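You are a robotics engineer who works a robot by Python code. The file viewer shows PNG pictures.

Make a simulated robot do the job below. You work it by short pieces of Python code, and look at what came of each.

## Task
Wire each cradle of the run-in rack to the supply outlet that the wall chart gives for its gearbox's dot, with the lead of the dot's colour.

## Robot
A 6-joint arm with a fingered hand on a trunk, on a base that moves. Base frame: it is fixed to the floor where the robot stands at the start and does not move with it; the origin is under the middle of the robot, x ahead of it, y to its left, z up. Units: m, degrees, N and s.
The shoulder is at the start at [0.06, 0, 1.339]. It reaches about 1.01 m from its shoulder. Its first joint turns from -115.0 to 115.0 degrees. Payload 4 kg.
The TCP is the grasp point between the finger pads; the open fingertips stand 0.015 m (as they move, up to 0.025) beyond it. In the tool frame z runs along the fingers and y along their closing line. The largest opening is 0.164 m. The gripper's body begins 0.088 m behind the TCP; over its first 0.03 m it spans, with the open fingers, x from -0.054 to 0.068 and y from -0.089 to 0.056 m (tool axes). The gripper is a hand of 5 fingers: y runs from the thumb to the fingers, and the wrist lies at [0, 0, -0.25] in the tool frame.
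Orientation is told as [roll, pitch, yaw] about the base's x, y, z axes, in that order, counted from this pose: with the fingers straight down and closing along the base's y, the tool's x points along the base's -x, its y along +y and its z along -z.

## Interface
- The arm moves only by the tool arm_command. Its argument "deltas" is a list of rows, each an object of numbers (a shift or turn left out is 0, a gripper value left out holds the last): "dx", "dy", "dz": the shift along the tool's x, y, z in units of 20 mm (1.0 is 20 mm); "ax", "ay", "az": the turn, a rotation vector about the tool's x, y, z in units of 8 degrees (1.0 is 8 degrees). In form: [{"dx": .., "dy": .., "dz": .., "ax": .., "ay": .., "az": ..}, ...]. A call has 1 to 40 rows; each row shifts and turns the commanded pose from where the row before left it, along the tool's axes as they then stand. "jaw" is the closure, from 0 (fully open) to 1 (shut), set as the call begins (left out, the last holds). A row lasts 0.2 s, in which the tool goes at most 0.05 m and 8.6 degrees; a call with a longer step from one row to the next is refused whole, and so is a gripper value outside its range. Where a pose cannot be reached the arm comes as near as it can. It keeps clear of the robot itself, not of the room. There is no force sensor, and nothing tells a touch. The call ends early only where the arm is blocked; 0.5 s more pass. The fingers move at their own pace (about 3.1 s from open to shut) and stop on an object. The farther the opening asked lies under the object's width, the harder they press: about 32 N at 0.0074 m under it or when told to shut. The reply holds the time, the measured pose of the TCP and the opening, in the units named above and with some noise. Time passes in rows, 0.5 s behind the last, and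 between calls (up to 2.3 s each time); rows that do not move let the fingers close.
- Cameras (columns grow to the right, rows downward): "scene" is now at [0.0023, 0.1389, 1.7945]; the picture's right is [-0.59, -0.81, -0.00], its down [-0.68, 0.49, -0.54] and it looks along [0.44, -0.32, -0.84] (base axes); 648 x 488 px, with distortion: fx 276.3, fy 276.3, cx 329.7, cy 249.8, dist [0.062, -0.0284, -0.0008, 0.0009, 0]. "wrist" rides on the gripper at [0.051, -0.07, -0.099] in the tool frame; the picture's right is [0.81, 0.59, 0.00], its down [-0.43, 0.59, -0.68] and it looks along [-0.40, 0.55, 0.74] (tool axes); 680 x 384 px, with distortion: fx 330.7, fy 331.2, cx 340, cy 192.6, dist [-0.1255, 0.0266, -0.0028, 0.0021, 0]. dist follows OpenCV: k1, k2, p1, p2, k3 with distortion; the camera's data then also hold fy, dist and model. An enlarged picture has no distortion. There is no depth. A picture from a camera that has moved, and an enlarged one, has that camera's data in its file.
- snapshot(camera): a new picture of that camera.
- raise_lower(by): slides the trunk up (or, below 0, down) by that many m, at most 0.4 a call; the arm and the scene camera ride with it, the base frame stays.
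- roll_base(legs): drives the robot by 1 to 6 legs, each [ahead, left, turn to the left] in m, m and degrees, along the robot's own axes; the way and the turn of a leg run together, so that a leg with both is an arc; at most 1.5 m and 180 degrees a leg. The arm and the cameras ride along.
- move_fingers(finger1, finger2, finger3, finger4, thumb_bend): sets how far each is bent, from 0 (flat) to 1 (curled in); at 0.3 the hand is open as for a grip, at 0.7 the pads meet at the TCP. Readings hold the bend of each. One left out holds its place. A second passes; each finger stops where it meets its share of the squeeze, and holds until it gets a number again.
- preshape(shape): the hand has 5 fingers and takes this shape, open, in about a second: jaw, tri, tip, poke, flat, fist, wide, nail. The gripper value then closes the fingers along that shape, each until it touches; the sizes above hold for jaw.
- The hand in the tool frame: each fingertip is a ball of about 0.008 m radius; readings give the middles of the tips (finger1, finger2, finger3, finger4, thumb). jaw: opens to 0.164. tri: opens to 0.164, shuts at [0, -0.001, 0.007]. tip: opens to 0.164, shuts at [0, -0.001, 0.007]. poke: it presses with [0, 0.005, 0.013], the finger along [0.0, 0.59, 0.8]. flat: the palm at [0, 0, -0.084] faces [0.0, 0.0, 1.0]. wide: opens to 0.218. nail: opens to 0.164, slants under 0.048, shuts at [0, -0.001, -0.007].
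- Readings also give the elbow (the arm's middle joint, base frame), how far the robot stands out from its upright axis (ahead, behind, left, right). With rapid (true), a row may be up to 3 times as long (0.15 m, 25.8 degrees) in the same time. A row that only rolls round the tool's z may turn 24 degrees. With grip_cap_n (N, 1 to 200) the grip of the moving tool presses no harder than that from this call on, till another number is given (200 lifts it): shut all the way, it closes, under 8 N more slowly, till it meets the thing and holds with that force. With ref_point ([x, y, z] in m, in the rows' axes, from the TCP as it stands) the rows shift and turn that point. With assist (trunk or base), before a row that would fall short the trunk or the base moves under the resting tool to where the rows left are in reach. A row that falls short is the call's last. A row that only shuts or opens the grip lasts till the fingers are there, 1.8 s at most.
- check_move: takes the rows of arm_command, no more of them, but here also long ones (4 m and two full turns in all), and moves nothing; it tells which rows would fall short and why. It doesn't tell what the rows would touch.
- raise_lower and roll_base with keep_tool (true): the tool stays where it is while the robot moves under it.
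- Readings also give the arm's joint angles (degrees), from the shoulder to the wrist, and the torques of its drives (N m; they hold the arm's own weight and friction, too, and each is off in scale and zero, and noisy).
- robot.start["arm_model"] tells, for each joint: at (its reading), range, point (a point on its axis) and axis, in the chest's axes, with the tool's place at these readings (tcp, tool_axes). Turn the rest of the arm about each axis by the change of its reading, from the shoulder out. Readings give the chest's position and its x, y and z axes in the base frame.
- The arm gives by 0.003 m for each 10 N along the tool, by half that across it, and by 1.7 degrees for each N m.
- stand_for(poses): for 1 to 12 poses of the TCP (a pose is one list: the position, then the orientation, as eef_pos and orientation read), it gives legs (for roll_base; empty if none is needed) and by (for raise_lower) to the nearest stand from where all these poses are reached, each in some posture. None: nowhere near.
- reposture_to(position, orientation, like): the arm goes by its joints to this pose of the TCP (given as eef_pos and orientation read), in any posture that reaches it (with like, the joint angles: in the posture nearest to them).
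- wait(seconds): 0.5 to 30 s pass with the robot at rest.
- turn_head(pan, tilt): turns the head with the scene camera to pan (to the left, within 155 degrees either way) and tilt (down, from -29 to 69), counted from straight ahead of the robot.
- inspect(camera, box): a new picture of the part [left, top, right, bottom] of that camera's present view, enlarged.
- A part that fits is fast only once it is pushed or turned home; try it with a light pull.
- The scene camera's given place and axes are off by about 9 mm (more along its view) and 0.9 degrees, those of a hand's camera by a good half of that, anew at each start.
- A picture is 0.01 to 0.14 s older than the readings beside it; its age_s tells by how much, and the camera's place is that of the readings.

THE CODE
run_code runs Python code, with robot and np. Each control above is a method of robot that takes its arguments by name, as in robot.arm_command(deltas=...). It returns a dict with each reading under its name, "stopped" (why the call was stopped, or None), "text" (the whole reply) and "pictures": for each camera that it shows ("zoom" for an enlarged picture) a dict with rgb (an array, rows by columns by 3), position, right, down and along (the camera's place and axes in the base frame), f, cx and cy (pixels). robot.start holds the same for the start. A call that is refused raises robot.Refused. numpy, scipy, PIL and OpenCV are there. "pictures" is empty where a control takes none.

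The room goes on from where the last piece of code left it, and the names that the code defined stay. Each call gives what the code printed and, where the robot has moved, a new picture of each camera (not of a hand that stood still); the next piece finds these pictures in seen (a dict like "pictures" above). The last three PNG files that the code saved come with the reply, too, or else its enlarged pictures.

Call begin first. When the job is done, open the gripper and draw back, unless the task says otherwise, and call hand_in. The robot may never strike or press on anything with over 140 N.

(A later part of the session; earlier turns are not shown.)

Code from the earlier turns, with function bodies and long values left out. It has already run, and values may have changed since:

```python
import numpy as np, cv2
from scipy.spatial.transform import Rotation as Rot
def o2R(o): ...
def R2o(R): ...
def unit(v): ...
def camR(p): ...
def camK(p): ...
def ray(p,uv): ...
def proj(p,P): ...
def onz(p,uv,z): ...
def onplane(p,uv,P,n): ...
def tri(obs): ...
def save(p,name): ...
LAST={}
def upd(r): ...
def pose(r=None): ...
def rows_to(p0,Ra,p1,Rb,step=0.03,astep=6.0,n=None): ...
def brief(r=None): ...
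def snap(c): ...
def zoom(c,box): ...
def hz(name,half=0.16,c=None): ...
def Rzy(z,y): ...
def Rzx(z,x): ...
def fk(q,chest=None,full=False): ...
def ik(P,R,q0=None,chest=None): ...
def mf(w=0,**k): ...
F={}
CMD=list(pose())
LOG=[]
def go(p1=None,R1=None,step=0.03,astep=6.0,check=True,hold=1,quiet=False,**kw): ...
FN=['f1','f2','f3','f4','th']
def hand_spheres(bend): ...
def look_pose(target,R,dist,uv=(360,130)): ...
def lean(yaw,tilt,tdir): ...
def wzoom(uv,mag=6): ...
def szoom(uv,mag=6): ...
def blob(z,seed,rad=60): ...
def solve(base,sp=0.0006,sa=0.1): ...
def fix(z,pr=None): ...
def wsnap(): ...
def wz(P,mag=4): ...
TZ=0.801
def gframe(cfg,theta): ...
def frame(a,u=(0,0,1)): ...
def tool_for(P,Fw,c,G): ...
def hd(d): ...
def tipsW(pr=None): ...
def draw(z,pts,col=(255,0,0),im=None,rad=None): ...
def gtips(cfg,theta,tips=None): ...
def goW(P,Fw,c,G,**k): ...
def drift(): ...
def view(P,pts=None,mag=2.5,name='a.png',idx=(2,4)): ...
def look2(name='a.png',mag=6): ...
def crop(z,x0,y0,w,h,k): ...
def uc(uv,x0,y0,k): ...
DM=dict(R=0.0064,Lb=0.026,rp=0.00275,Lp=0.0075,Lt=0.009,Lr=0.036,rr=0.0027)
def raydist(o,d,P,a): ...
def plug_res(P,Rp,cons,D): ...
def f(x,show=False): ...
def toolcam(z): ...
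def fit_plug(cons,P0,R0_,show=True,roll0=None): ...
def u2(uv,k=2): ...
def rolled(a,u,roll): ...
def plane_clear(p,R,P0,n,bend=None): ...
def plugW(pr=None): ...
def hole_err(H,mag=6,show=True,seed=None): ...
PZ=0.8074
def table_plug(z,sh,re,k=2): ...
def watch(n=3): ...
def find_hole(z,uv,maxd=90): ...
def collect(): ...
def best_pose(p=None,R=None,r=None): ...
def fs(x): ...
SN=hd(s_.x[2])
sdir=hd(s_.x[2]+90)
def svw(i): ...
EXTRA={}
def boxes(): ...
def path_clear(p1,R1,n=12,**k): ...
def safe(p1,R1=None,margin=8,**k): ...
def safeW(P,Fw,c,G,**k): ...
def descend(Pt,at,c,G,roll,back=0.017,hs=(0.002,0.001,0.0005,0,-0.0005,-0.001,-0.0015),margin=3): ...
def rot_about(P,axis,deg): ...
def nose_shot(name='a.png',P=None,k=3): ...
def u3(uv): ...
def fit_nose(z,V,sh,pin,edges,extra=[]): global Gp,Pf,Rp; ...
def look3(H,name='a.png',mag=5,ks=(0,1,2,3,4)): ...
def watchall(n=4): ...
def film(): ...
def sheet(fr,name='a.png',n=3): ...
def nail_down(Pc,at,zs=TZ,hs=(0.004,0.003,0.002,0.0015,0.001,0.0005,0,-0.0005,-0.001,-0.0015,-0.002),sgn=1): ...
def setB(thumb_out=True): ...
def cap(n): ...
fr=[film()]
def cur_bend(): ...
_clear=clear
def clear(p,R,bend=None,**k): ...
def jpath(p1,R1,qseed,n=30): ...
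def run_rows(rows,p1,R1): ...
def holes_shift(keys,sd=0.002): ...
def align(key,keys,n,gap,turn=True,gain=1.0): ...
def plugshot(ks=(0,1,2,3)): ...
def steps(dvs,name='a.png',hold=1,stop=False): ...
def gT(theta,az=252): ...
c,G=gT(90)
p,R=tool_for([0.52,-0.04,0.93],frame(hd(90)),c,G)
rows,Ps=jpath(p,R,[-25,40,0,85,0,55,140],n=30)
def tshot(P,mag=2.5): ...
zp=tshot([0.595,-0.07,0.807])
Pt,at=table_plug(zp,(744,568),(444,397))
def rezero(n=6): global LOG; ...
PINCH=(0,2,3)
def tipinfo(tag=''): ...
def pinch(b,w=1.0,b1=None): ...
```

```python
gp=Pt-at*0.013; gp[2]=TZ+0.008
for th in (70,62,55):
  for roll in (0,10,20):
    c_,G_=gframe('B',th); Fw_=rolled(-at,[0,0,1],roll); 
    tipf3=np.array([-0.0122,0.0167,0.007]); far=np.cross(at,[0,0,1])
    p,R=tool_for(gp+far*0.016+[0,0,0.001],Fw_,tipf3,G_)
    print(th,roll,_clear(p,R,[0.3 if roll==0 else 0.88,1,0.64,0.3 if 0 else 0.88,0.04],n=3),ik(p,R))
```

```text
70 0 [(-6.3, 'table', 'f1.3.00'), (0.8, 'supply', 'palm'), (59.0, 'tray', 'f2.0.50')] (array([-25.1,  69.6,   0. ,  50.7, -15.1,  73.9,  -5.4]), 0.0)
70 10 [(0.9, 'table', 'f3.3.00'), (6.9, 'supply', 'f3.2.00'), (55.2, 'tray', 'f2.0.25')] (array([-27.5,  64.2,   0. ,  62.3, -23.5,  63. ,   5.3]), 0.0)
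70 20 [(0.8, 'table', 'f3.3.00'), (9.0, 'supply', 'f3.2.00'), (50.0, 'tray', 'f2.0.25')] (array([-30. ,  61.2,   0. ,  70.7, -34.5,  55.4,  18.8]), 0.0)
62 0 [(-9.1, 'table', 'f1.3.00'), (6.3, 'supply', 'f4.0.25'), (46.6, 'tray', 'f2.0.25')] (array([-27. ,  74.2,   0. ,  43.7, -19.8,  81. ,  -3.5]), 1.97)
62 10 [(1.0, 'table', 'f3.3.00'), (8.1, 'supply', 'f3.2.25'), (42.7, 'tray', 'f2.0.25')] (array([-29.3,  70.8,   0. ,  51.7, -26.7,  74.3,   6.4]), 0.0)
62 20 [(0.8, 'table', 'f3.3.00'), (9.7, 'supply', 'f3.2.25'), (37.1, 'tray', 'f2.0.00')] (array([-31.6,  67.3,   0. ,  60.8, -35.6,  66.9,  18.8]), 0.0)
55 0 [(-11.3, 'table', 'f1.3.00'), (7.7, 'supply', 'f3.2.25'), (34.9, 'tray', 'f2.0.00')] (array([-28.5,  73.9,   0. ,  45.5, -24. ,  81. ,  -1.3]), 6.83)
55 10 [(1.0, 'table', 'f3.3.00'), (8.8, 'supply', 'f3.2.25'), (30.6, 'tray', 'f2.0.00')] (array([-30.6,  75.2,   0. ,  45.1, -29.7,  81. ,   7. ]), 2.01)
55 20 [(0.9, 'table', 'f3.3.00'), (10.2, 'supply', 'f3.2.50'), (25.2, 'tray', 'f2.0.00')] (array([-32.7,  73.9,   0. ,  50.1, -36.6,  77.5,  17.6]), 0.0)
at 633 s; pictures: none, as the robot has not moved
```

```python
go(CMD[0]+[-0.02,0,0.02],step=0.01); cap(20)
mf(0,f3=0.55,f4=0.55); mf(1.5,f1=1.0); mf(1.5,f4=1.0); mf(0.5,f3=0.64)
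c_,G_=gframe('B',70); Fw_=rolled(-at,[0,0,1],15); t3=np.array(LAST['fingertips'][2])
start=gp+far*0.0165+[0,0,0.001]
safeW(start+[-0.005,0,0.03],Fw_,t3,G_,margin=5); safeW(start+[0,0,0.008],Fw_,t3,G_,margin=4,step=0.005)
off=best_pose()[0]-CMD[0]; goW(start-off,Fw_,t3,G_,step=0.003); print(LAST['fingertips'][2],tipsW()[2])
go(CMD[0]-far*0.07,step=0.005)
go(CMD[0]+far*0.004+[0,0,0.04],step=0.01)
safeW([0.52,-0.05,0.93],frame(hd(252)),c,G,astep=8)
mf(0,f3=0.5); mf(0.5,f4=0.5); mf(1,f1=0.56); mf(0,f3=0.56,f4=0.56)
safeW([0.52,-0.05,0.93],frame(hd(170)),c,G,astep=8); safeW([0.53,-0.05,0.93],frame(hd(80)),c,G,astep=8)
safeW([0.54,-0.055,0.865],frame(hd(80)),c,G,hold=3)
zp=tshot([0.555,-0.055,0.807],2)
```

```text
t 634.3 err mm [-1.6 -0.5  0.2] deg [-0.18 -0.24 -0.3 ] q [-22.8, 44.6, 0.0, 84.0, -0.2, 51.1, -30.9] chest [-0.0744, -0.2999, 1.1397]
{'f3': 0.55, 'f4': 0.55} -> [0.64, 1.0, 0.55, 0.55, 0.3] [[0.0192, -0.0061, 0.0067], [-0.0133, -0.017, -0.046], [-0.0229, 0.0311, 0.0049], [-0.0359, -0.012, 0.0074], [0.0004, -0.114, -0.0076]] 0.0954
{'f1': 1.0} -> [0.89, 1.0, 0.55, 0.55, 0.3] [[-0.0167, 0.0046, -0.0253], [-0.0143, -0.017, -0.0514], [-0.0232, 0.032, 0.0074], [-0.0359, -0.012, 0.0074], [0.0004, -0.114, -0.0076]] 0.1069
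{'f4': 1.0} -> [0.9, 1.0, 0.55, 0.78, 0.3] [[-0.0166, 0.0052, -0.0285], [-0.0128, -0.0182, -0.0527], [-0.0232, 0.032, 0.0074], [-0.0014, -0.0004, -0.0109], [0.0003, -0.114, -0.0079]] 0.1073
{'f3': 0.64} -> [0.9, 1.0, 0.64, 0.79, 0.3] [[-0.0166, 0.0052, -0.0285], [-0.0128, -0.0182, -0.0527], [-0.0121, 0.0171, 0.0065], [0.0, 0.0012, -0.0101], [0.0003, -0.114, -0.0079]] 0.1073
t 645.3 err mm [0.4 0.1 3.3] deg [ 0.04 -0.23 -0.19] q [-29.0, 58.2, 0.0, 69.7, -28.5, 60.1, 11.4] chest [-0.0742, -0.2996, 1.1397]
t 646.6 err mm [-0.3 -0.2  1.8] deg [-0.01 -0.15 -0.13] q [-28.9, 61.4, 0.0, 67.4, -28.7, 59.3, 11.7] chest [-0.0733, -0.3006, 1.1395]
t 648.0 err mm [-0.7  0.5  2.2] deg [ 0.04 -0.23 -0.09] q [-28.9, 62.4, 0.0, 67.0, -28.9, 58.7, 12.1] chest [-0.0735, -0.3007, 1.1395]
[-0.0128, 0.0157, 0.007] [ 0.6251 -0.0815  0.8105]
t 651.7 err mm [ 0.4 -0.5  2.8] deg [-0.02 -0.49 -0.31] q [-33.5, 55.7, 0.0, 80.5, -30.3, 54.3, 20.0] chest [-0.0749, -0.2994, 1.1394]
t 653.4 err mm [0.3 0.4 1.6] deg [ 0.12 -0.17 -0.09] q [-33.2, 51.8, 0.0, 81.0, -28.8, 57.2, 17.4] chest [-0.0747, -0.2991, 1.1393]
t 654.7 err mm [-0.7  0.9 -0.1] deg [-0.26 -0.18 -0.1 ] q [-25.2, 36.8, 0.0, 90.0, -0.3, 53.0, -28.6] chest [-0.0747, -0.2993, 1.1393]
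{'f3': 0.5} -> [0.9, 1.0, 0.55, 0.79, 0.3] [[-0.0166, 0.0052, -0.0285], [-0.0128, -0.0182, -0.0527], [-0.0228, 0.0316, 0.0072], [0.0, 0.0012, -0.0101], [0.0003, -0.114, -0.0079]] 0.1073
{'f4': 0.5} -> [0.9, 1.0, 0.5, 0.54, 0.3] [[-0.0166, 0.0052, -0.0285], [-0.0128, -0.0182, -0.0527], [-0.0287, 0.0393, 0.0066], [-0.0376, -0.012, 0.0068], [0.0003, -0.114, -0.0079]] 0.1073
{'f1': 0.56} -> [0.58, 1.0, 0.5, 0.5, 0.3] [[0.0307, -0.0094, 0.0062], [-0.0121, -0.0172, -0.0464], [-0.0287, 0.0393, 0.0066], [-0.0466, -0.0154, 0.0064], [0.0003, -0.114, -0.0079]] 0.0943
{'f3': 0.56, 'f4': 0.56} -> [0.56, 1.0, 0.56, 0.56, 0.3] [[0.0352, -0.0107, 0.0056], [-0.0121, -0.0172, -0.0464], [-0.0219, 0.0302, 0.0057], [-0.0352, -0.0118, 0.0061], [0.0003, -0.114, -0.0079]] 0.0944
t 663.6 err mm [0.3 0.8 1.7] deg [-0.05 -0.09 -0.  ] q [-25.2, 36.5, 0.0, 90.2, -0.1, 53.1, 53.3] chest [-0.0748, -0.2993, 1.1393]
t 666.4 err mm [-1.   0.7  0.7] deg [ 0.13 -0.18 -0.2 ] q [-24.8, 37.7, 0.0, 88.4, 0.1, 53.6, 142.9] chest [-0.0747, -0.2994, 1.1393]
t 667.7 err mm [-1.9  1.9  1.5] deg [ 0.17 -0.32  0.  ] q [-24.1, 44.3, 0.0, 87.3, 0.1, 47.9, 142.1] chest [-0.0746, -0.2994, 1.1393]
at 668 s; pictures: scene, wrist, a.png
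```

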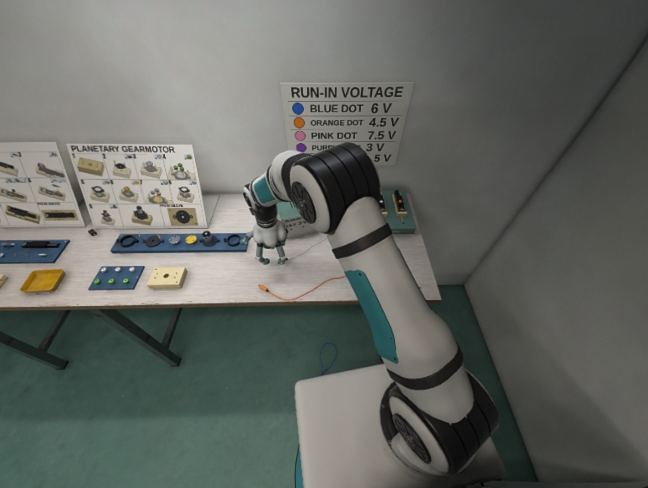

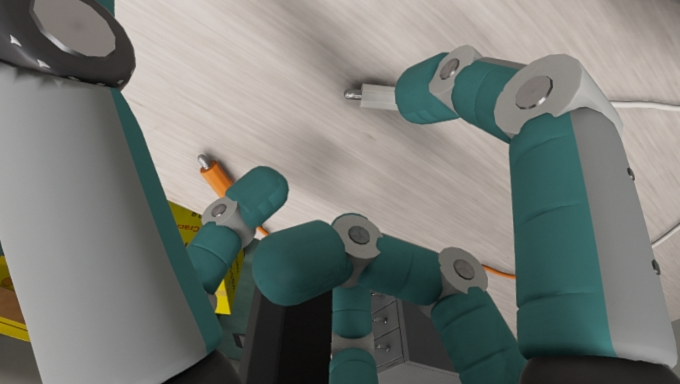

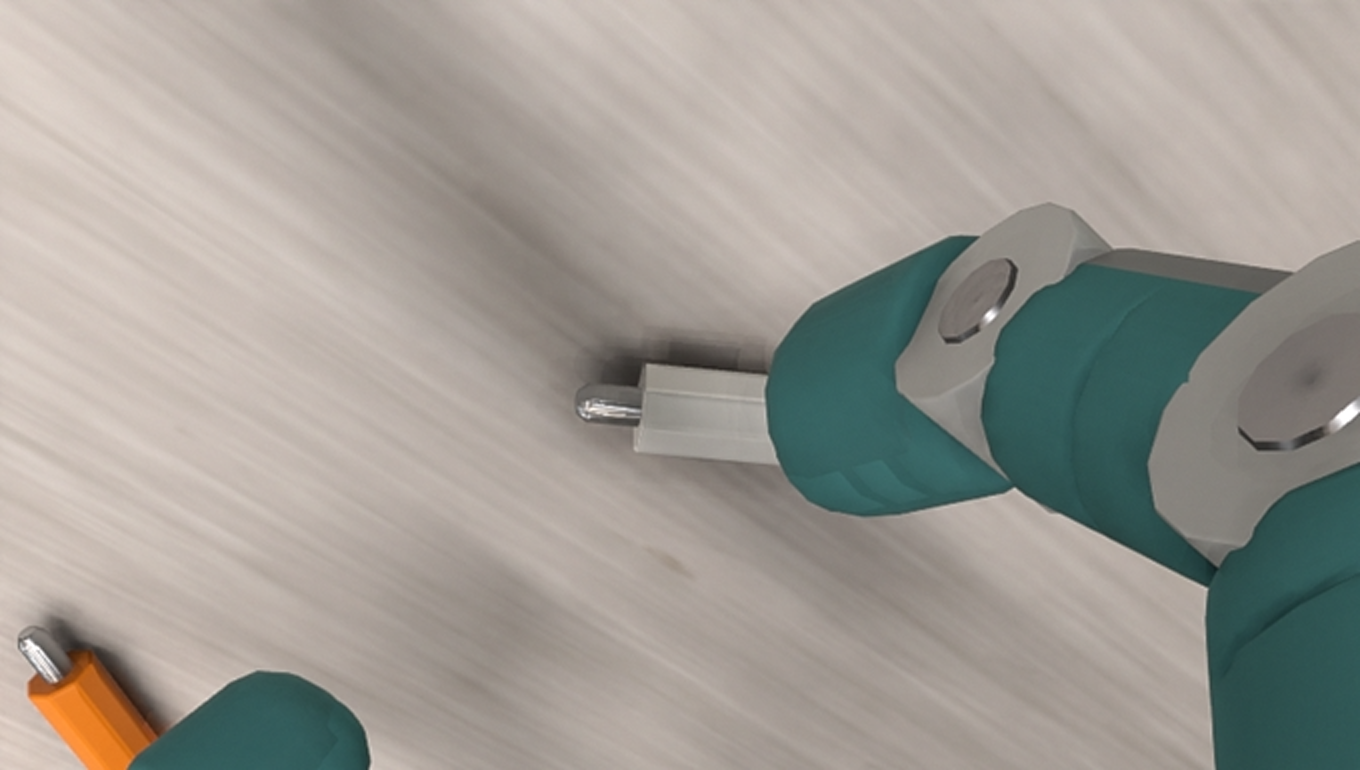

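```python
import inspect as _ins
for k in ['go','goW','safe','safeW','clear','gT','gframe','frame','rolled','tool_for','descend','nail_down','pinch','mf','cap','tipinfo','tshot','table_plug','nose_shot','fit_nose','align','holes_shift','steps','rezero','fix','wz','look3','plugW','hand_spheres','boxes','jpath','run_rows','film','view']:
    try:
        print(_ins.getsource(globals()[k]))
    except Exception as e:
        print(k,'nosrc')
s=snap('scene'); save(s,'s.png'); w=snap('wrist'); save(w,'w.png')
```

```text
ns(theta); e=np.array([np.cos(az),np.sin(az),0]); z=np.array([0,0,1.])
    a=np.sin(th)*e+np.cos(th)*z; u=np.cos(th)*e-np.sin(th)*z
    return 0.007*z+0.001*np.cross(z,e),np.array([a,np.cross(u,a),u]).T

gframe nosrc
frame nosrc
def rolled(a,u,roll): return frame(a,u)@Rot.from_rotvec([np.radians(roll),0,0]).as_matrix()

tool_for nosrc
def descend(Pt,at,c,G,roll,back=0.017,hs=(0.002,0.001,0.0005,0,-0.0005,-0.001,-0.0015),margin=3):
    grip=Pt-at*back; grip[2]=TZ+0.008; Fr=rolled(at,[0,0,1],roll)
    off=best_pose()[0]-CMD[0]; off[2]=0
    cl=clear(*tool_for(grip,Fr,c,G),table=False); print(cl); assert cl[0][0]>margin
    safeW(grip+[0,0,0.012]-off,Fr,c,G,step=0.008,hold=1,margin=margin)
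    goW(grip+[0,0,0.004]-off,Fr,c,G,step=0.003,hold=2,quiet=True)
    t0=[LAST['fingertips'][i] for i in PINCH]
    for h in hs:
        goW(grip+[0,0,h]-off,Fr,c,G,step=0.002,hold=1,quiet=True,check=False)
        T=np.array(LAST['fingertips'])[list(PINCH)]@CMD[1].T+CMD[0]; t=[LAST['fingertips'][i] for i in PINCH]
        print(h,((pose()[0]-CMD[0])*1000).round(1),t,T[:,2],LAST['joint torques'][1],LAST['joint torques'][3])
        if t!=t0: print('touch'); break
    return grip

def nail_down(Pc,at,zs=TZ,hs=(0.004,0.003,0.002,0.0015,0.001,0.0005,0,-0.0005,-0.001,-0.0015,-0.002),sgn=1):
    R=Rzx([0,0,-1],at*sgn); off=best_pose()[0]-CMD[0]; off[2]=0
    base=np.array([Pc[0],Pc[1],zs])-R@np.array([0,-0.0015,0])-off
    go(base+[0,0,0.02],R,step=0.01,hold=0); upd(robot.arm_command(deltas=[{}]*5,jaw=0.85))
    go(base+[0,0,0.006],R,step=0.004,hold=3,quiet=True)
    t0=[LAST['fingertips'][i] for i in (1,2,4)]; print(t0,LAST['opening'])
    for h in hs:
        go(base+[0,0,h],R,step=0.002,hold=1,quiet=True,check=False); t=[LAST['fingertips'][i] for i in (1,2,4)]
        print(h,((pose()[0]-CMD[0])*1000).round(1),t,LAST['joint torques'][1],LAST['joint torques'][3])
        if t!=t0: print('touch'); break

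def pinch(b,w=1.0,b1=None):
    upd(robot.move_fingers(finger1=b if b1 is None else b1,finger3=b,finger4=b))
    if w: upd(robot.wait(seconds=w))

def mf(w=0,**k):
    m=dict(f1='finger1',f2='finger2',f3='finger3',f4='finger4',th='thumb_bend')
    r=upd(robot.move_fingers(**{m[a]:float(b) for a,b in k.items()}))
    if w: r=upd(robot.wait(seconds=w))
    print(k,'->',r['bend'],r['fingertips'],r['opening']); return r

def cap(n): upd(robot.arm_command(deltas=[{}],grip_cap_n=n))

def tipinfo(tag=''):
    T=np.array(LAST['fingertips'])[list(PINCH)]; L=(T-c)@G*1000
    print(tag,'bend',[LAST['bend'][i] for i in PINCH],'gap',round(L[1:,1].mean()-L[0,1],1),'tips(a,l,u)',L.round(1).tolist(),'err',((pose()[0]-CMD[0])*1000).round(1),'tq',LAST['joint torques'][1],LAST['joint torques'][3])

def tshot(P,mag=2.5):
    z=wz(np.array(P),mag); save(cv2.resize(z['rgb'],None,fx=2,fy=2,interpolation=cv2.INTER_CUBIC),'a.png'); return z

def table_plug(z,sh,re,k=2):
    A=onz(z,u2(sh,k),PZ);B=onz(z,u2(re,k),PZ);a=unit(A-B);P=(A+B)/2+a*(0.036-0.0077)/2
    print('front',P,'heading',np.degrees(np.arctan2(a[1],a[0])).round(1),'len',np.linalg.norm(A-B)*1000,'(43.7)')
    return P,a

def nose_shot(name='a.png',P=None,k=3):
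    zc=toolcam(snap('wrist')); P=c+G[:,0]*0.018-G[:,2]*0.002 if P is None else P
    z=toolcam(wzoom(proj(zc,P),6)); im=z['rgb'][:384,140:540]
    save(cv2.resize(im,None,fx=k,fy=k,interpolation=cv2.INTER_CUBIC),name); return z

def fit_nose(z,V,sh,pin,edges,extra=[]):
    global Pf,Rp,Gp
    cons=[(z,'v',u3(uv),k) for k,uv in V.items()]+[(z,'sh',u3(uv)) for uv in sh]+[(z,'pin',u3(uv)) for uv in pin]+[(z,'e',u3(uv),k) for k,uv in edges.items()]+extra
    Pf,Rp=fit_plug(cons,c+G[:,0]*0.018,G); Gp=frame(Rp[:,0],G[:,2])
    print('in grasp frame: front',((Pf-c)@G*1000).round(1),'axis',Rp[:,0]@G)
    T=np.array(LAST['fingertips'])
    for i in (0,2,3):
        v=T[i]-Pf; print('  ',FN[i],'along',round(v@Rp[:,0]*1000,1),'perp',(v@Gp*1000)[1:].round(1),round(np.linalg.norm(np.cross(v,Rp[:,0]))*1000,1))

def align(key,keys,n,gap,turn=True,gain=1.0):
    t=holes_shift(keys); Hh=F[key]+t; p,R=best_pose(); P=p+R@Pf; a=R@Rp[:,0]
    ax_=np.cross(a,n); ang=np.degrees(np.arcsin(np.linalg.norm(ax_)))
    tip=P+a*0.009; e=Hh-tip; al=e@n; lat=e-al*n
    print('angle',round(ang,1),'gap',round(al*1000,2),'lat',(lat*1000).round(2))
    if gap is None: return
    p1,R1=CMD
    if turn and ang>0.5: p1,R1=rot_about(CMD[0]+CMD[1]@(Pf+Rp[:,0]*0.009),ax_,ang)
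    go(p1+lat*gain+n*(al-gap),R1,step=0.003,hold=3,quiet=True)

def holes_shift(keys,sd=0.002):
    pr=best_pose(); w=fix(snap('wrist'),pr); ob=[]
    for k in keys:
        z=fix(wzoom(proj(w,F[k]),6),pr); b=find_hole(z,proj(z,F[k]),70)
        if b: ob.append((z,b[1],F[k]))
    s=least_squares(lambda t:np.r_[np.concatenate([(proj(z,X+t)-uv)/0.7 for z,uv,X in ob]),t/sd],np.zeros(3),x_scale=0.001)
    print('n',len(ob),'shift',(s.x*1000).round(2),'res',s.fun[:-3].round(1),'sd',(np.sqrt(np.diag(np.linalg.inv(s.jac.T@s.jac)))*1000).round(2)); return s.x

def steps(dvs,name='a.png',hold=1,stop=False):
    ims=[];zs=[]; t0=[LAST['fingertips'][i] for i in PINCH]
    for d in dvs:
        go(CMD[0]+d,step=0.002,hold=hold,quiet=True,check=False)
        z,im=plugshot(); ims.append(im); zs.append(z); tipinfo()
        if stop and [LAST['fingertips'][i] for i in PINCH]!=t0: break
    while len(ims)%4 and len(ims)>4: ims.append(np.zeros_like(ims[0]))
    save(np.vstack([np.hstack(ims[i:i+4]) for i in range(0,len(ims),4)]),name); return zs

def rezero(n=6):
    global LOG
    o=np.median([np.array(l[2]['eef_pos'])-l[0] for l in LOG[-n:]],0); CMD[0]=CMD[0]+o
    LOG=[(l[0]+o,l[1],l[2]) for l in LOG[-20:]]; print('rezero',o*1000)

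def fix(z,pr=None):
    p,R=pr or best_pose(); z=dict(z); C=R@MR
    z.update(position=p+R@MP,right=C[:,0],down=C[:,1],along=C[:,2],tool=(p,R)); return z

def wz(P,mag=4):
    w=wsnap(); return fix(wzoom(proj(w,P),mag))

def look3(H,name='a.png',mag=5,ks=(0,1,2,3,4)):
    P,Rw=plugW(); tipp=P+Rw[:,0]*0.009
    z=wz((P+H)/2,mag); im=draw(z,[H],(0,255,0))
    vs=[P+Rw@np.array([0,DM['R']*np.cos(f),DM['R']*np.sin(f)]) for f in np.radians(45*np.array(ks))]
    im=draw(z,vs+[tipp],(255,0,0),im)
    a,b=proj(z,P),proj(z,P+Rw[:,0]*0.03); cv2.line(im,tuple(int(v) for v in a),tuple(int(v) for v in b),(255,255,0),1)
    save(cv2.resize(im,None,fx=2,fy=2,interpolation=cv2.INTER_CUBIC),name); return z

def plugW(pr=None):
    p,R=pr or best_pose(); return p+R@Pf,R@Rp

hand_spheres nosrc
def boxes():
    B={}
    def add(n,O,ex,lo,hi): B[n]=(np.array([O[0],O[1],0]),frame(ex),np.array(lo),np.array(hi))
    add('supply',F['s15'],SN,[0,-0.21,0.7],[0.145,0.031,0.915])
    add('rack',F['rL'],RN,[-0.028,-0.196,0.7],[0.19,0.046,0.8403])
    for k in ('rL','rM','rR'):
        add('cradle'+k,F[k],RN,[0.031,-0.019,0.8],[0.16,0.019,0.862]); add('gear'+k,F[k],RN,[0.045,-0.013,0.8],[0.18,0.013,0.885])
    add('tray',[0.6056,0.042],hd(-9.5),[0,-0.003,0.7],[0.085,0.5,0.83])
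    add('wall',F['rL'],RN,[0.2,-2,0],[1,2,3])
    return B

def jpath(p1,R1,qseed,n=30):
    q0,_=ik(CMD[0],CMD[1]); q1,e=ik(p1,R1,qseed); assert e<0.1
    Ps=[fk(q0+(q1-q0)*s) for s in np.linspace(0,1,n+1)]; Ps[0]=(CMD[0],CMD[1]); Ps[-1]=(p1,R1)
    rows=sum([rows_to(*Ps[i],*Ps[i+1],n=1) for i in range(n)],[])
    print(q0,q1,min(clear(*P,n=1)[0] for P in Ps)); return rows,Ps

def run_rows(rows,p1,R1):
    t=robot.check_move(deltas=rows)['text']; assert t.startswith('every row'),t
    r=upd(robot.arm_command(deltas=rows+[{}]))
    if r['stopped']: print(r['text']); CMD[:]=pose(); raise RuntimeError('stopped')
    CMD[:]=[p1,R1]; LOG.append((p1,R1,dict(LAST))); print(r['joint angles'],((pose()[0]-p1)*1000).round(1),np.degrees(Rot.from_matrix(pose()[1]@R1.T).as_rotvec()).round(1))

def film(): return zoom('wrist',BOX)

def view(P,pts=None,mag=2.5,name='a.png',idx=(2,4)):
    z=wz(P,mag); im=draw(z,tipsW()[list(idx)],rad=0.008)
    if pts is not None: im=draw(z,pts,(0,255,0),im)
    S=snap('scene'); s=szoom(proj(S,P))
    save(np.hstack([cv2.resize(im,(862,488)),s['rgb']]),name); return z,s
at 668 s; pictures: s.png, w.png
```

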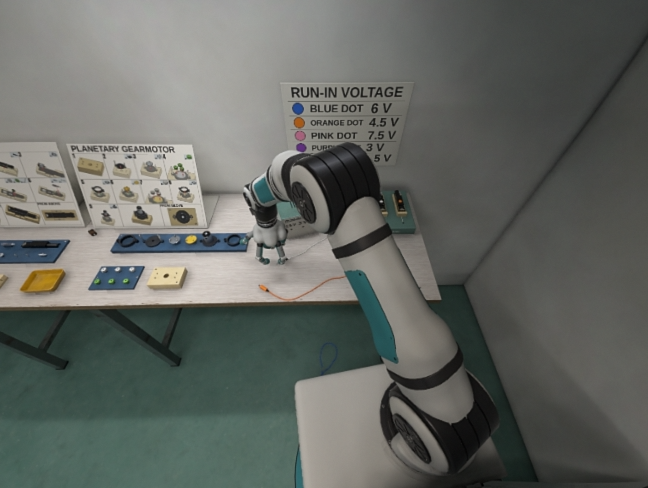

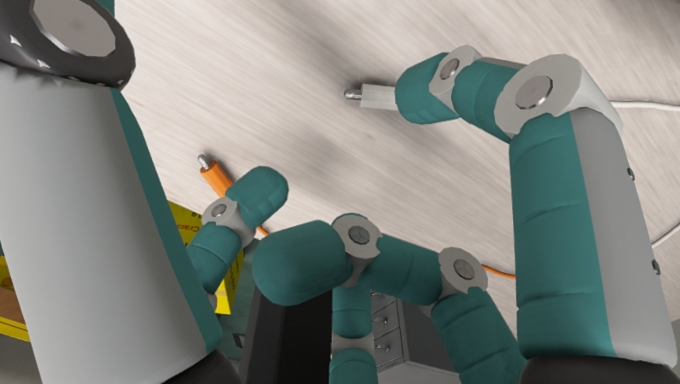

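```python
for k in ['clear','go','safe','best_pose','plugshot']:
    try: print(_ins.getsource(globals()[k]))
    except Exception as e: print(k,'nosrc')
print(DM, EXTRA, FN)
go(CMD[0]+[0,0,0.02],quiet=True)
for b in (0.56,0.5,0.45,0.4,0.3,0.2,0.1,0.0):
    upd(robot.move_fingers(finger2=b)); 
    if b==0.56: upd(robot.wait(seconds=2))
    upd(robot.wait(seconds=0.5))
    t=np.array(LAST['fingertips'][1]); print(b,LAST['bend'][1],round(np.hypot(*t[:2]),4),t[2], clear(*CMD)[0])
mf(1.5,f2=0.5)
```

```text
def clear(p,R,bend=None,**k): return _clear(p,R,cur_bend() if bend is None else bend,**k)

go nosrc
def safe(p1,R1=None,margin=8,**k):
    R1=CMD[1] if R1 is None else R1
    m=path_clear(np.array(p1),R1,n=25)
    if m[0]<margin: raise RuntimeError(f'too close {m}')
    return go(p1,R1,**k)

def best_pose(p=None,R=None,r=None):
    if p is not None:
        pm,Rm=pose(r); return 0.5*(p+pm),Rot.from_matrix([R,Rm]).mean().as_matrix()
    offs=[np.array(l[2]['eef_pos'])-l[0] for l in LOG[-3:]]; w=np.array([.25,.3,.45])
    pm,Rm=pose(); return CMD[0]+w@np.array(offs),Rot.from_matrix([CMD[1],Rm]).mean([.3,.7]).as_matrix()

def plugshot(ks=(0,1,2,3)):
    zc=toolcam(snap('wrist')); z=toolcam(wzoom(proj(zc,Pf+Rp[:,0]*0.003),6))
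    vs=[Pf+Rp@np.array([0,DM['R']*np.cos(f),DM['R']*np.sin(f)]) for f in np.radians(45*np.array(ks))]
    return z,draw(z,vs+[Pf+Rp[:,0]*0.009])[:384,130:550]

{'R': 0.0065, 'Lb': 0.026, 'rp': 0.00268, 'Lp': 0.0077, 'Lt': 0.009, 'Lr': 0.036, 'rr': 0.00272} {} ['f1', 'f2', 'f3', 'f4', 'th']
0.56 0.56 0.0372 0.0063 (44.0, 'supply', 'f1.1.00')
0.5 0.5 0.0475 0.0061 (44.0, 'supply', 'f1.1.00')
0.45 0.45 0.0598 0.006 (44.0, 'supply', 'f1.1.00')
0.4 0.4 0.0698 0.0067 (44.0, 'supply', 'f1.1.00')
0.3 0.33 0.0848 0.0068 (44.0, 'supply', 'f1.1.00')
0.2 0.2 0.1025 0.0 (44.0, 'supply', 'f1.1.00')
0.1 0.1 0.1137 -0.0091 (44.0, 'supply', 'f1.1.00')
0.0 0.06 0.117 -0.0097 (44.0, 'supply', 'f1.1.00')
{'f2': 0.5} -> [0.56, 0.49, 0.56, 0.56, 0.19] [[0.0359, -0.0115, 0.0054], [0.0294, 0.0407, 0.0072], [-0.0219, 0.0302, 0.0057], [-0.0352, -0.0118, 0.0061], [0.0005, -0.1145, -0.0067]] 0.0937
at 685 s; pictures: scene, wrist
```

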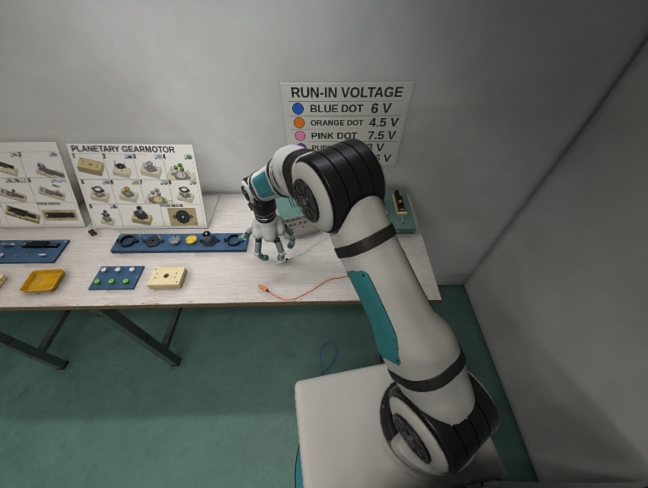

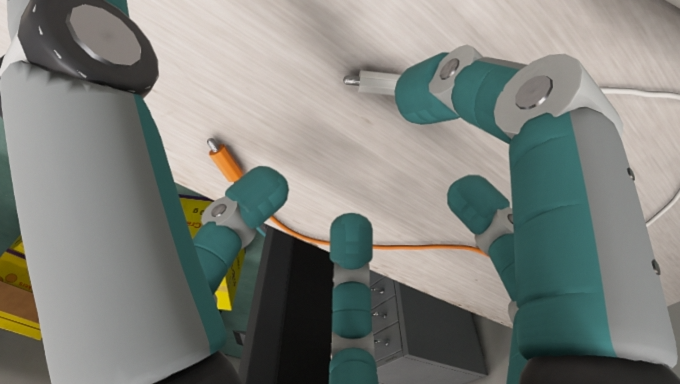

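```python
def gP(theta,x0=0.004):
    th=np.radians(theta); e=np.array([0,-1.,0]); z=np.array([0,0,1.])
    a=np.sin(th)*e+np.cos(th)*z; u=np.cos(th)*e-np.sin(th)*z
    return 0.0068*z+x0*e,np.array([a,np.cross(u,a),u]).T
PINCH=(0,3)
def pinch(b,w=1.0,b1=None):
    upd(robot.move_fingers(finger1=b if b1 is None else b1,finger4=b))
    if w: upd(robot.wait(seconds=w))
c,G=gP(90)
mf(1,f2=0.55,f3=0.55)
safeW(np.array([0.555,-0.055,0.865]),frame(hd(110)),c,G,hold=3)
print(clear(*CMD))
z=tshot([0.555,-0.05,PZ],3)
```

```text
{'f2': 0.55, 'f3': 0.55} -> [0.56, 0.55, 0.55, 0.56, 0.17] [[0.0359, -0.0115, 0.0054], [0.0224, 0.0315, 0.0065], [-0.0228, 0.0322, 0.0068], [-0.0352, -0.0118, 0.0061], [-0.0003, -0.1148, -0.0072]] 0.0938
t 689.9 err mm [0.8 2.1 0.3] deg [-0.25 -0.2  -0.5 ] q [-23.1, 46.7, 0.0, 83.1, -0.3, 50.0, 93.9] chest [-0.0745, -0.2994, 1.1393]
[(25.8, 'supply', 'f2.1.00'), (55.8, 'table', 'f1.3.00'), (76.5, 'tray', 'f1.2.50'), (243.6, 'rack', 'f3.1.25')]
at 690 s; pictures: scene, wrist, a.png
```

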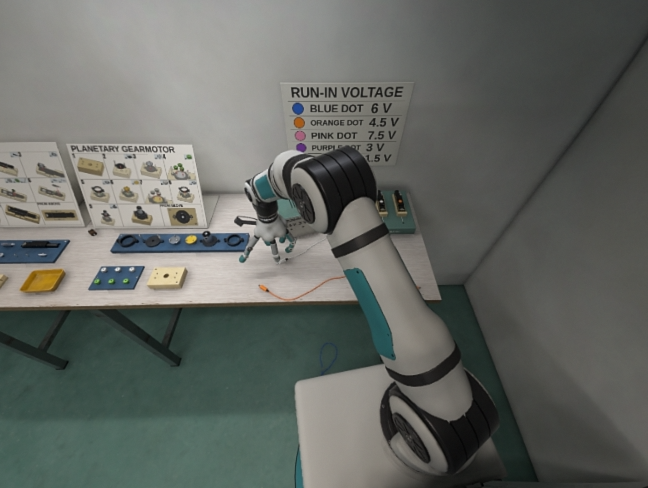

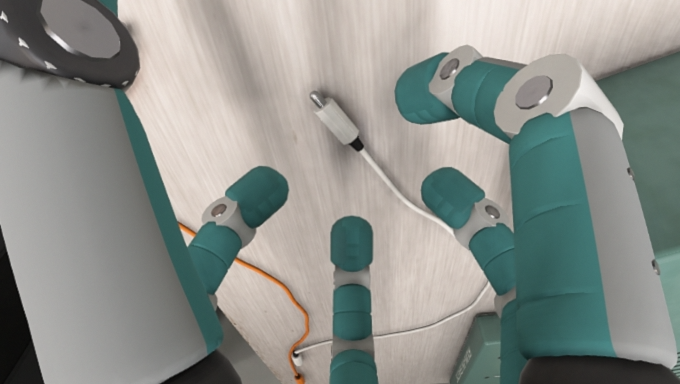

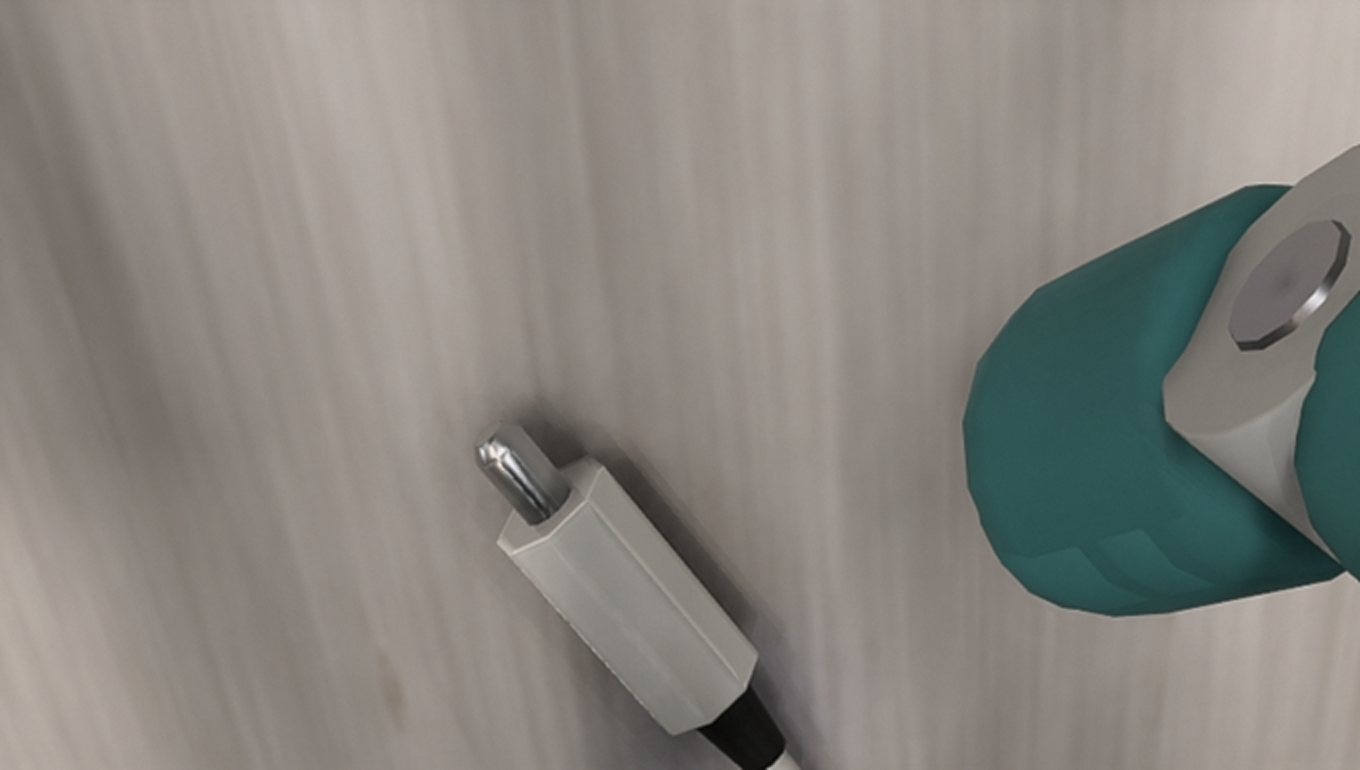

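```python
P_,a_=table_plug(z,(499,447),(762,765))
z=tshot(P_-a_*0.013,3.5)
```

```text
front [ 0.5404 -0.0574  0.8074] heading 109.6 len 44.47908322924989 (43.7)
at 690 s; pictures: a.png
```

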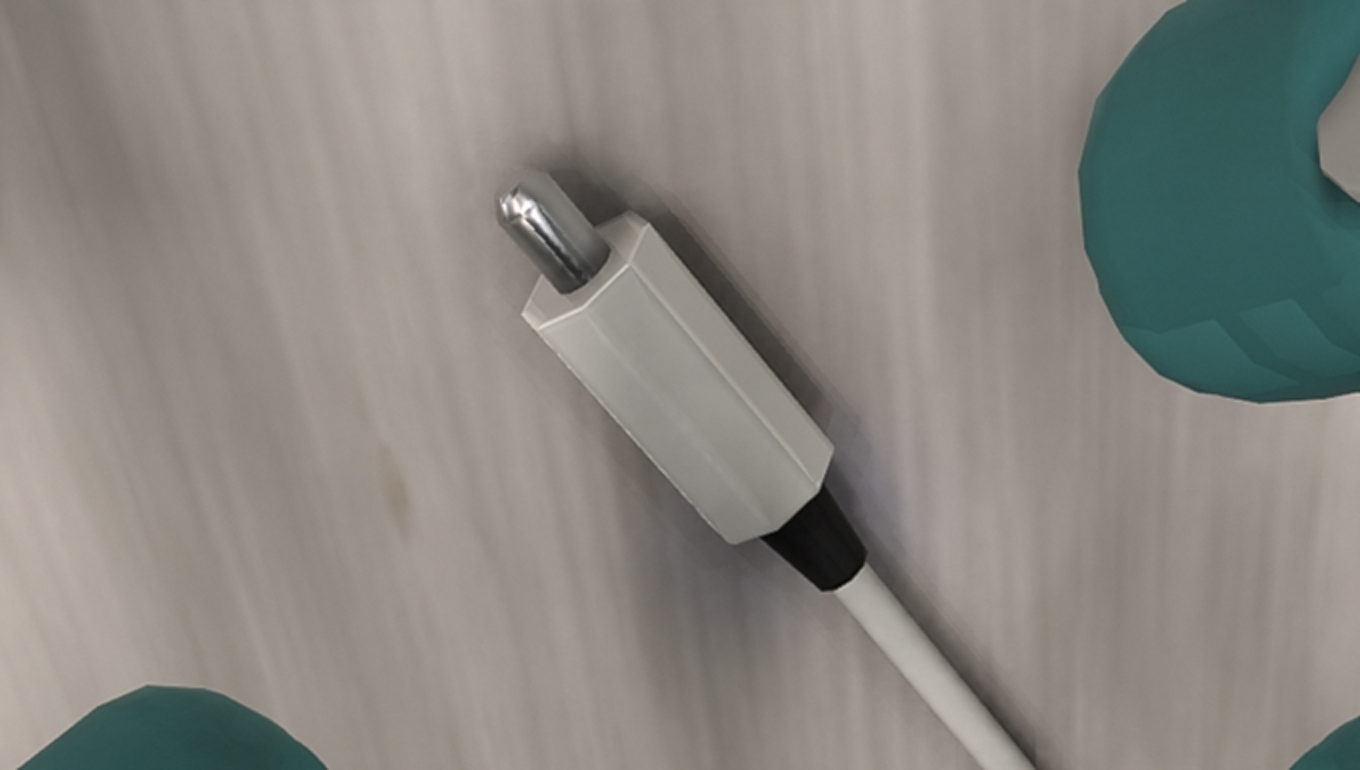

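```python
Pt,at=table_plug(z,(527,199),(843,571))
def vb(P,R,bx,by,psi,dz=0):
    x0,y0,h0=LAST['robot x, y, heading']; Q=Rot.from_euler('z',h0-psi,degrees=True).as_matrix()
    return Q@(P-np.array([bx,by,dz]))+np.array([x0,y0,0]),Q@R
def track(poses,base,q0):
    q=np.array(q0,float); out=[]
    for P,R in poses:
        q,e=ik(*vb(P,R,*base),q); out.append((q.round(0).astype(int).tolist(),round(float(e),2)))
    return out
Ptop=F['s15']-sdir*0.03+SN*0.02; Ptop[2]=0.9205
def seq(H,roll=0):
    ps=[tool_for(Pt-at*0.017,frame(at),*gP(90))]
    ps+=[tool_for(Ptop,frame(hd(h)),*gP(90)) for h in (60,8.6)]
    ps+=[tool_for(Ptop,frame(SN),*gP(t)) for t in (75,60,45)]
    ps+=[tool_for(H-SN*0.02,rolled(SN,[0,0,1],roll),*gP(t)) for t in (45,38,30,20)]
    return ps
for base in [(-0.077,-0.301,0),(-0.077,0.0,0),(-0.077,0.15,0),(-0.077,-0.45,0),(0.0,0.2,-10)]:
    print(base)
    for o in track(seq(F['s15']),base,[0,45,0,85,0,50,90]): print('   ',o)
for t in (45,38,30,20,10):
    print(t,clear(*tool_for(F['s15']-SN*0.017,frame(SN),*gP(t)),bend=[0.68,0.68,0.68,0.68,0.66]))
```

```text
front [ 0.5406 -0.057   0.8074] heading 110.4 len 43.82753001323802 (43.7)
(-0.077, -0.301, 0)
    ([-22, 51, 0, 86, 0, 43, 91], 0.0)
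    ([-12, 56, 0, 57, 0, 66, 132], 0.0)
    ([-10, 55, 0, 60, 6, 64, 172], 8.95)
    ([-10, 44, 0, 81, 8, 39, 172], 6.68)
    ([-12, 38, 0, 96, 10, 15, 172], 4.18)
    ([-14, 37, 0, 106, 26, -8, 158], 0.0)
    ([-18, 42, 0, 111, 20, -19, 167], 0.0)
    ([-18, 44, 0, 114, 16, -30, 172], 0.31)
    ([-20, 47, 0, 115, 17, -42, 172], 2.08)
    ([-21, 52, 0, 115, 17, -57, 172], 4.19)
(-0.077, 0.0, 0)
    ([8, 46, 0, 94, 0, 39, 61], 0.0)
    ([12, 56, 0, 57, 0, 67, 107], 0.0)
    ([12, 56, 0, 58, 0, 66, 159], 0.0)
    ([14, 46, 0, 78, 9, 43, 151], 0.0)
    ([17, 40, 0, 92, 33, 24, 127], 0.0)
    ([19, 39, 0, 102, 98, 20, 61], 0.0)
    ([18, 42, 0, 111, 126, 24, 32], 0.0)
    ([19, 44, 0, 113, 137, 33, 20], 0.0)
    ([20, 47, 0, 114, 143, 45, 13], 0.0)
    ([22, 53, 0, 114, 146, 59, 8], 0.0)
(-0.077, 0.15, 0)
    ([22, 51, 0, 85, 0, 44, 47], 0.0)
    ([24, 70, 0, 32, 0, 78, 96], 0.0)
    ([24, 69, 0, 34, 0, 77, 148], 0.0)
    ([26, 55, 0, 61, 11, 52, 139], 0.0)
    ([30, 48, 0, 77, 33, 35, 117], 0.0)
    ([33, 47, 0, 87, 74, 29, 77], 0.0)
    ([33, 49, 0, 97, 94, 28, 53], 0.0)
    ([35, 50, 0, 99, 108, 35, 38], 0.0)
    ([36, 53, 0, 100, 118, 44, 28], 0.0)
    ([38, 58, 0, 100, 125, 56, 20], 0.0)
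(-0.077, -0.45, 0)
    ([-34, 61, 0, 66, 0, 53, 103], 0.0)
    ([-24, 69, 0, 33, 0, 77, 144], 0.0)
    ([-19, 60, 0, 51, 12, 64, 172], 18.6)
    ([-20, 49, 0, 73, 15, 39, 172], 15.45)
    ([-22, 44, 0, 88, 18, 15, 172], 12.4)
    ([-29, 43, 0, 94, 88, -14, 106], 0.0)
    ([-33, 48, 0, 98, 65, -19, 134], 0.0)
    ([-34, 49, 0, 100, 47, -27, 152], 0.0)
    ([-35, 52, 0, 102, 38, -38, 162], 0.0)
    ([-36, 56, 0, 103, 33, -52, 168], 0.0)
(0.0, 0.2, -10)
    ([19, 45, 0, 97, 0, 38, 40], 0.0)
    ([19, 56, 0, 59, 0, 66, 91], 0.0)
    ([19, 55, 0, 60, 0, 65, 142], 0.0)
    ([23, 46, 0, 76, 14, 47, 130], 0.0)
    ([27, 42, 0, 88, 40, 34, 104], 0.0)
    ([30, 42, 0, 96, 77, 33, 66], 0.0)
    ([32, 45, 0, 105, 94, 33, 46], 0.0)
    ([33, 47, 0, 106, 104, 40, 34], 0.0)
    ([35, 50, 0, 107, 112, 49, 25], 0.0)
    ([37, 55, 0, 106, 117, 60, 18], 0.0)
45 [(0.4, 'supply', 'th.3.00'), (35.2, 'table', 'f2.3.00'), (128.7, 'tray', 'f4.1.25'), (177.2, 'rack', 'f1.1.00')]
38 [(1.5, 'supply', 'th.3.00'), (34.1, 'table', 'f2.3.00'), (128.6, 'tray', 'f4.1.25'), (175.9, 'rack', 'f1.1.00')]
30 [(2.8, 'supply', 'th.3.00'), (30.8, 'table', 'f2.2.00'), (127.9, 'tray', 'f4.1.00'), (174.4, 'rack', 'f1.1.00')]
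20 [(4.7, 'supply', 'th.3.00'), (22.2, 'table', 'f2.1.00'), (126.7, 'tray', 'f4.1.00'), (172.8, 'rack', 'f1.1.00')]
10 [(6.7, 'supply', 'th.3.00'), (12.3, 'table', 'f2.1.00'), (125.3, 'tray', 'f4.1.00'), (171.3, 'rack', 'f1.1.00')]
at 690 s; pictures: none, as the robot has not moved
```

```python
go(CMD[0]+[0,0,0.02],quiet=True)
r=upd(robot.roll_base(legs=[[-0.01,0.33,0]],keep_tool=True)); print(r['stopped'],r['robot x, y, heading'],r['joint angles'],(pose()[0]-CMD[0])*1000)
upd(robot.wait(seconds=1))
CMD[:]=pose(); LOG.clear()
safeW(Pt-at*0.017+[0,0,0.04],frame(at),c,G,hold=3)
go(hold=2,quiet=True); go(hold=2,quiet=True)
z=tshot(Pt-at*0.013,3)
```

```text
None [-0.0842, 0.0369, 0.1] [8.5, 40.3, 0.0, 91.5, 0.0, 48.1, 61.6] [-0.8681  6.8588  1.1   ]
t 700.0 err mm [ 0.1  0.4 -1.7] deg [-0.03  0.09  0.05] q [11.0, 43.9, 0.0, 91.9, -0.1, 44.1, 58.7] chest [-0.0839, 0.0353, 1.1398]
at 701 s; pictures: scene, wrist, a.png
```

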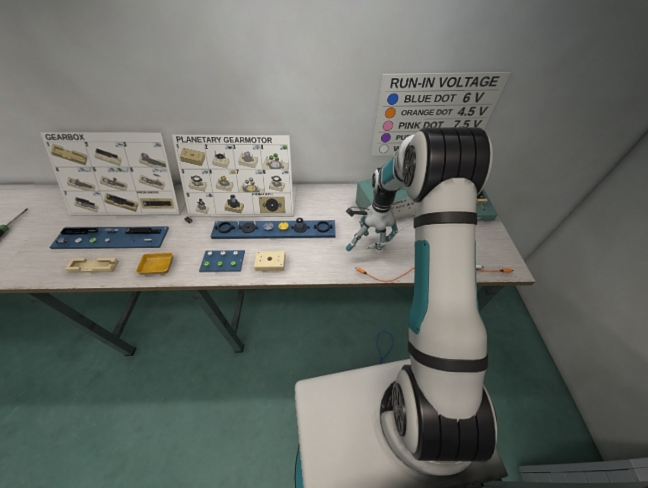

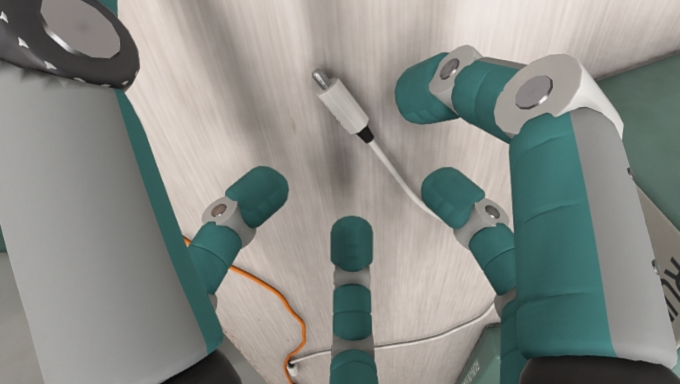

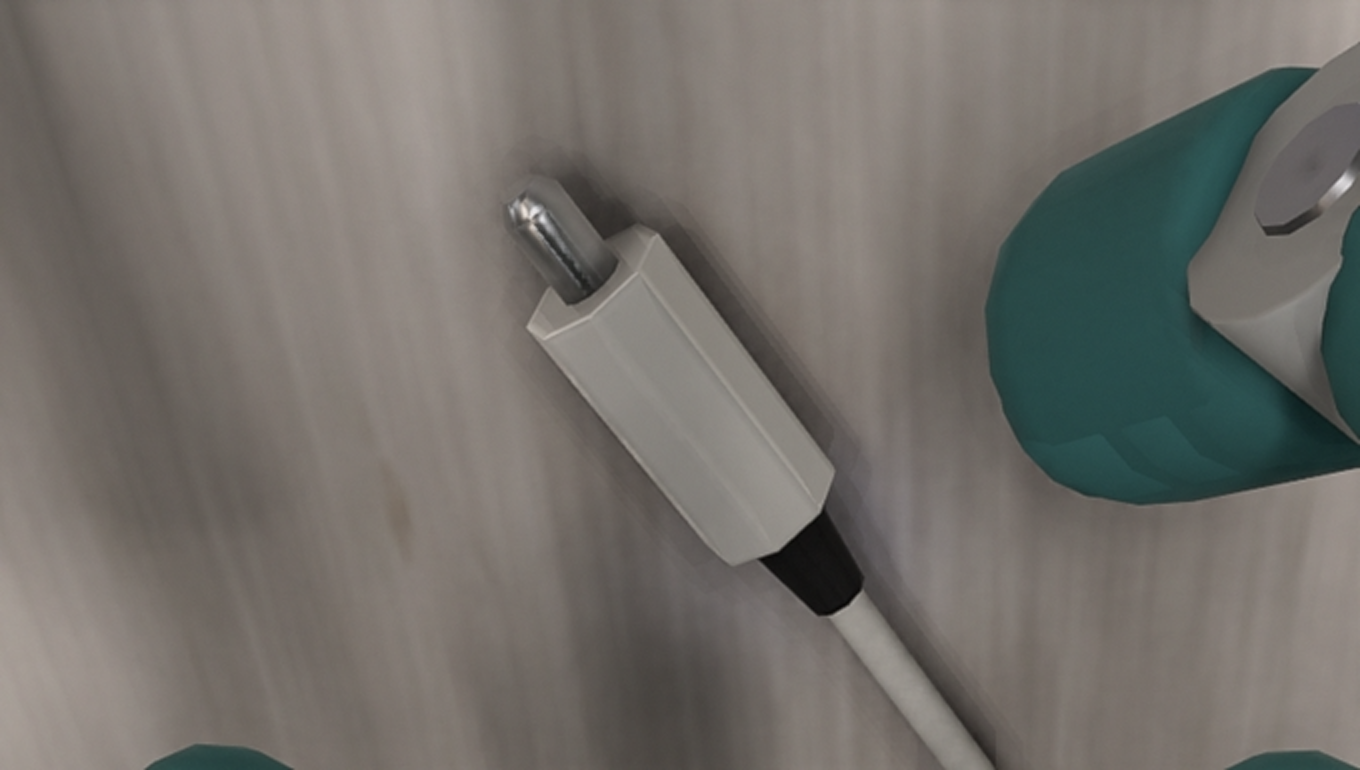

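```python
Pt,at=table_plug(z,(535,203),(838,595))
c,G=gP(94)
pinch(0.635); tipinfo()
grip=descend(Pt,at,c,G,0,back=0.017)
z=tshot(Pt-at*0.013,2)
```

```text
front [ 0.5411 -0.0578  0.8074] heading 110.2 len 43.77754937132763 (43.7)
 bend [0.63, 0.63] gap 41.7 tips(a,l,u) [[2.8, -21.0, 0.2], [3.1, 20.7, -0.2]] err [-0.1 -0.  -1.6] tq -23.46 -10.46
[(37.1, 'supply', 'f2.1.00'), (74.8, 'tray', 'cam'), (222.4, 'rack', 'f3.1.00'), (274.2, 'cradlerL', 'f2.1.00')]
t 704.6 err mm [-0.1  1.3  1.4] deg [0.02 0.22 0.16] q [9.6, 45.7, 0.0, 93.3, -5.5, 39.3, 64.2] chest [-0.0837, 0.0354, 1.1398]
0.002 [-0.1 -0.1  0. ] [[0.021, -0.0068, 0.0064], [-0.0207, -0.0071, 0.0068]] [0.8112 0.8108] -24.09 -10.44
0.001 [ 0.8 -0.7 -0.5] [[0.021, -0.0068, 0.0064], [-0.0207, -0.0071, 0.0068]] [0.8102 0.8098] -23.88 -10.86
0.0005 [ 0.6 -0.7  0. ] [[0.021, -0.0068, 0.0064], [-0.0207, -0.0071, 0.0068]] [0.8097 0.8093] -23.95 -10.2
0 [ 0.6 -0.3  0.3] [[0.0224, -0.0071, 0.0065], [-0.0207, -0.0071, 0.0068]] [0.8091 0.8088] -21.63 -9.61
touch
at 708 s; pictures: scene, wrist, a.png
```

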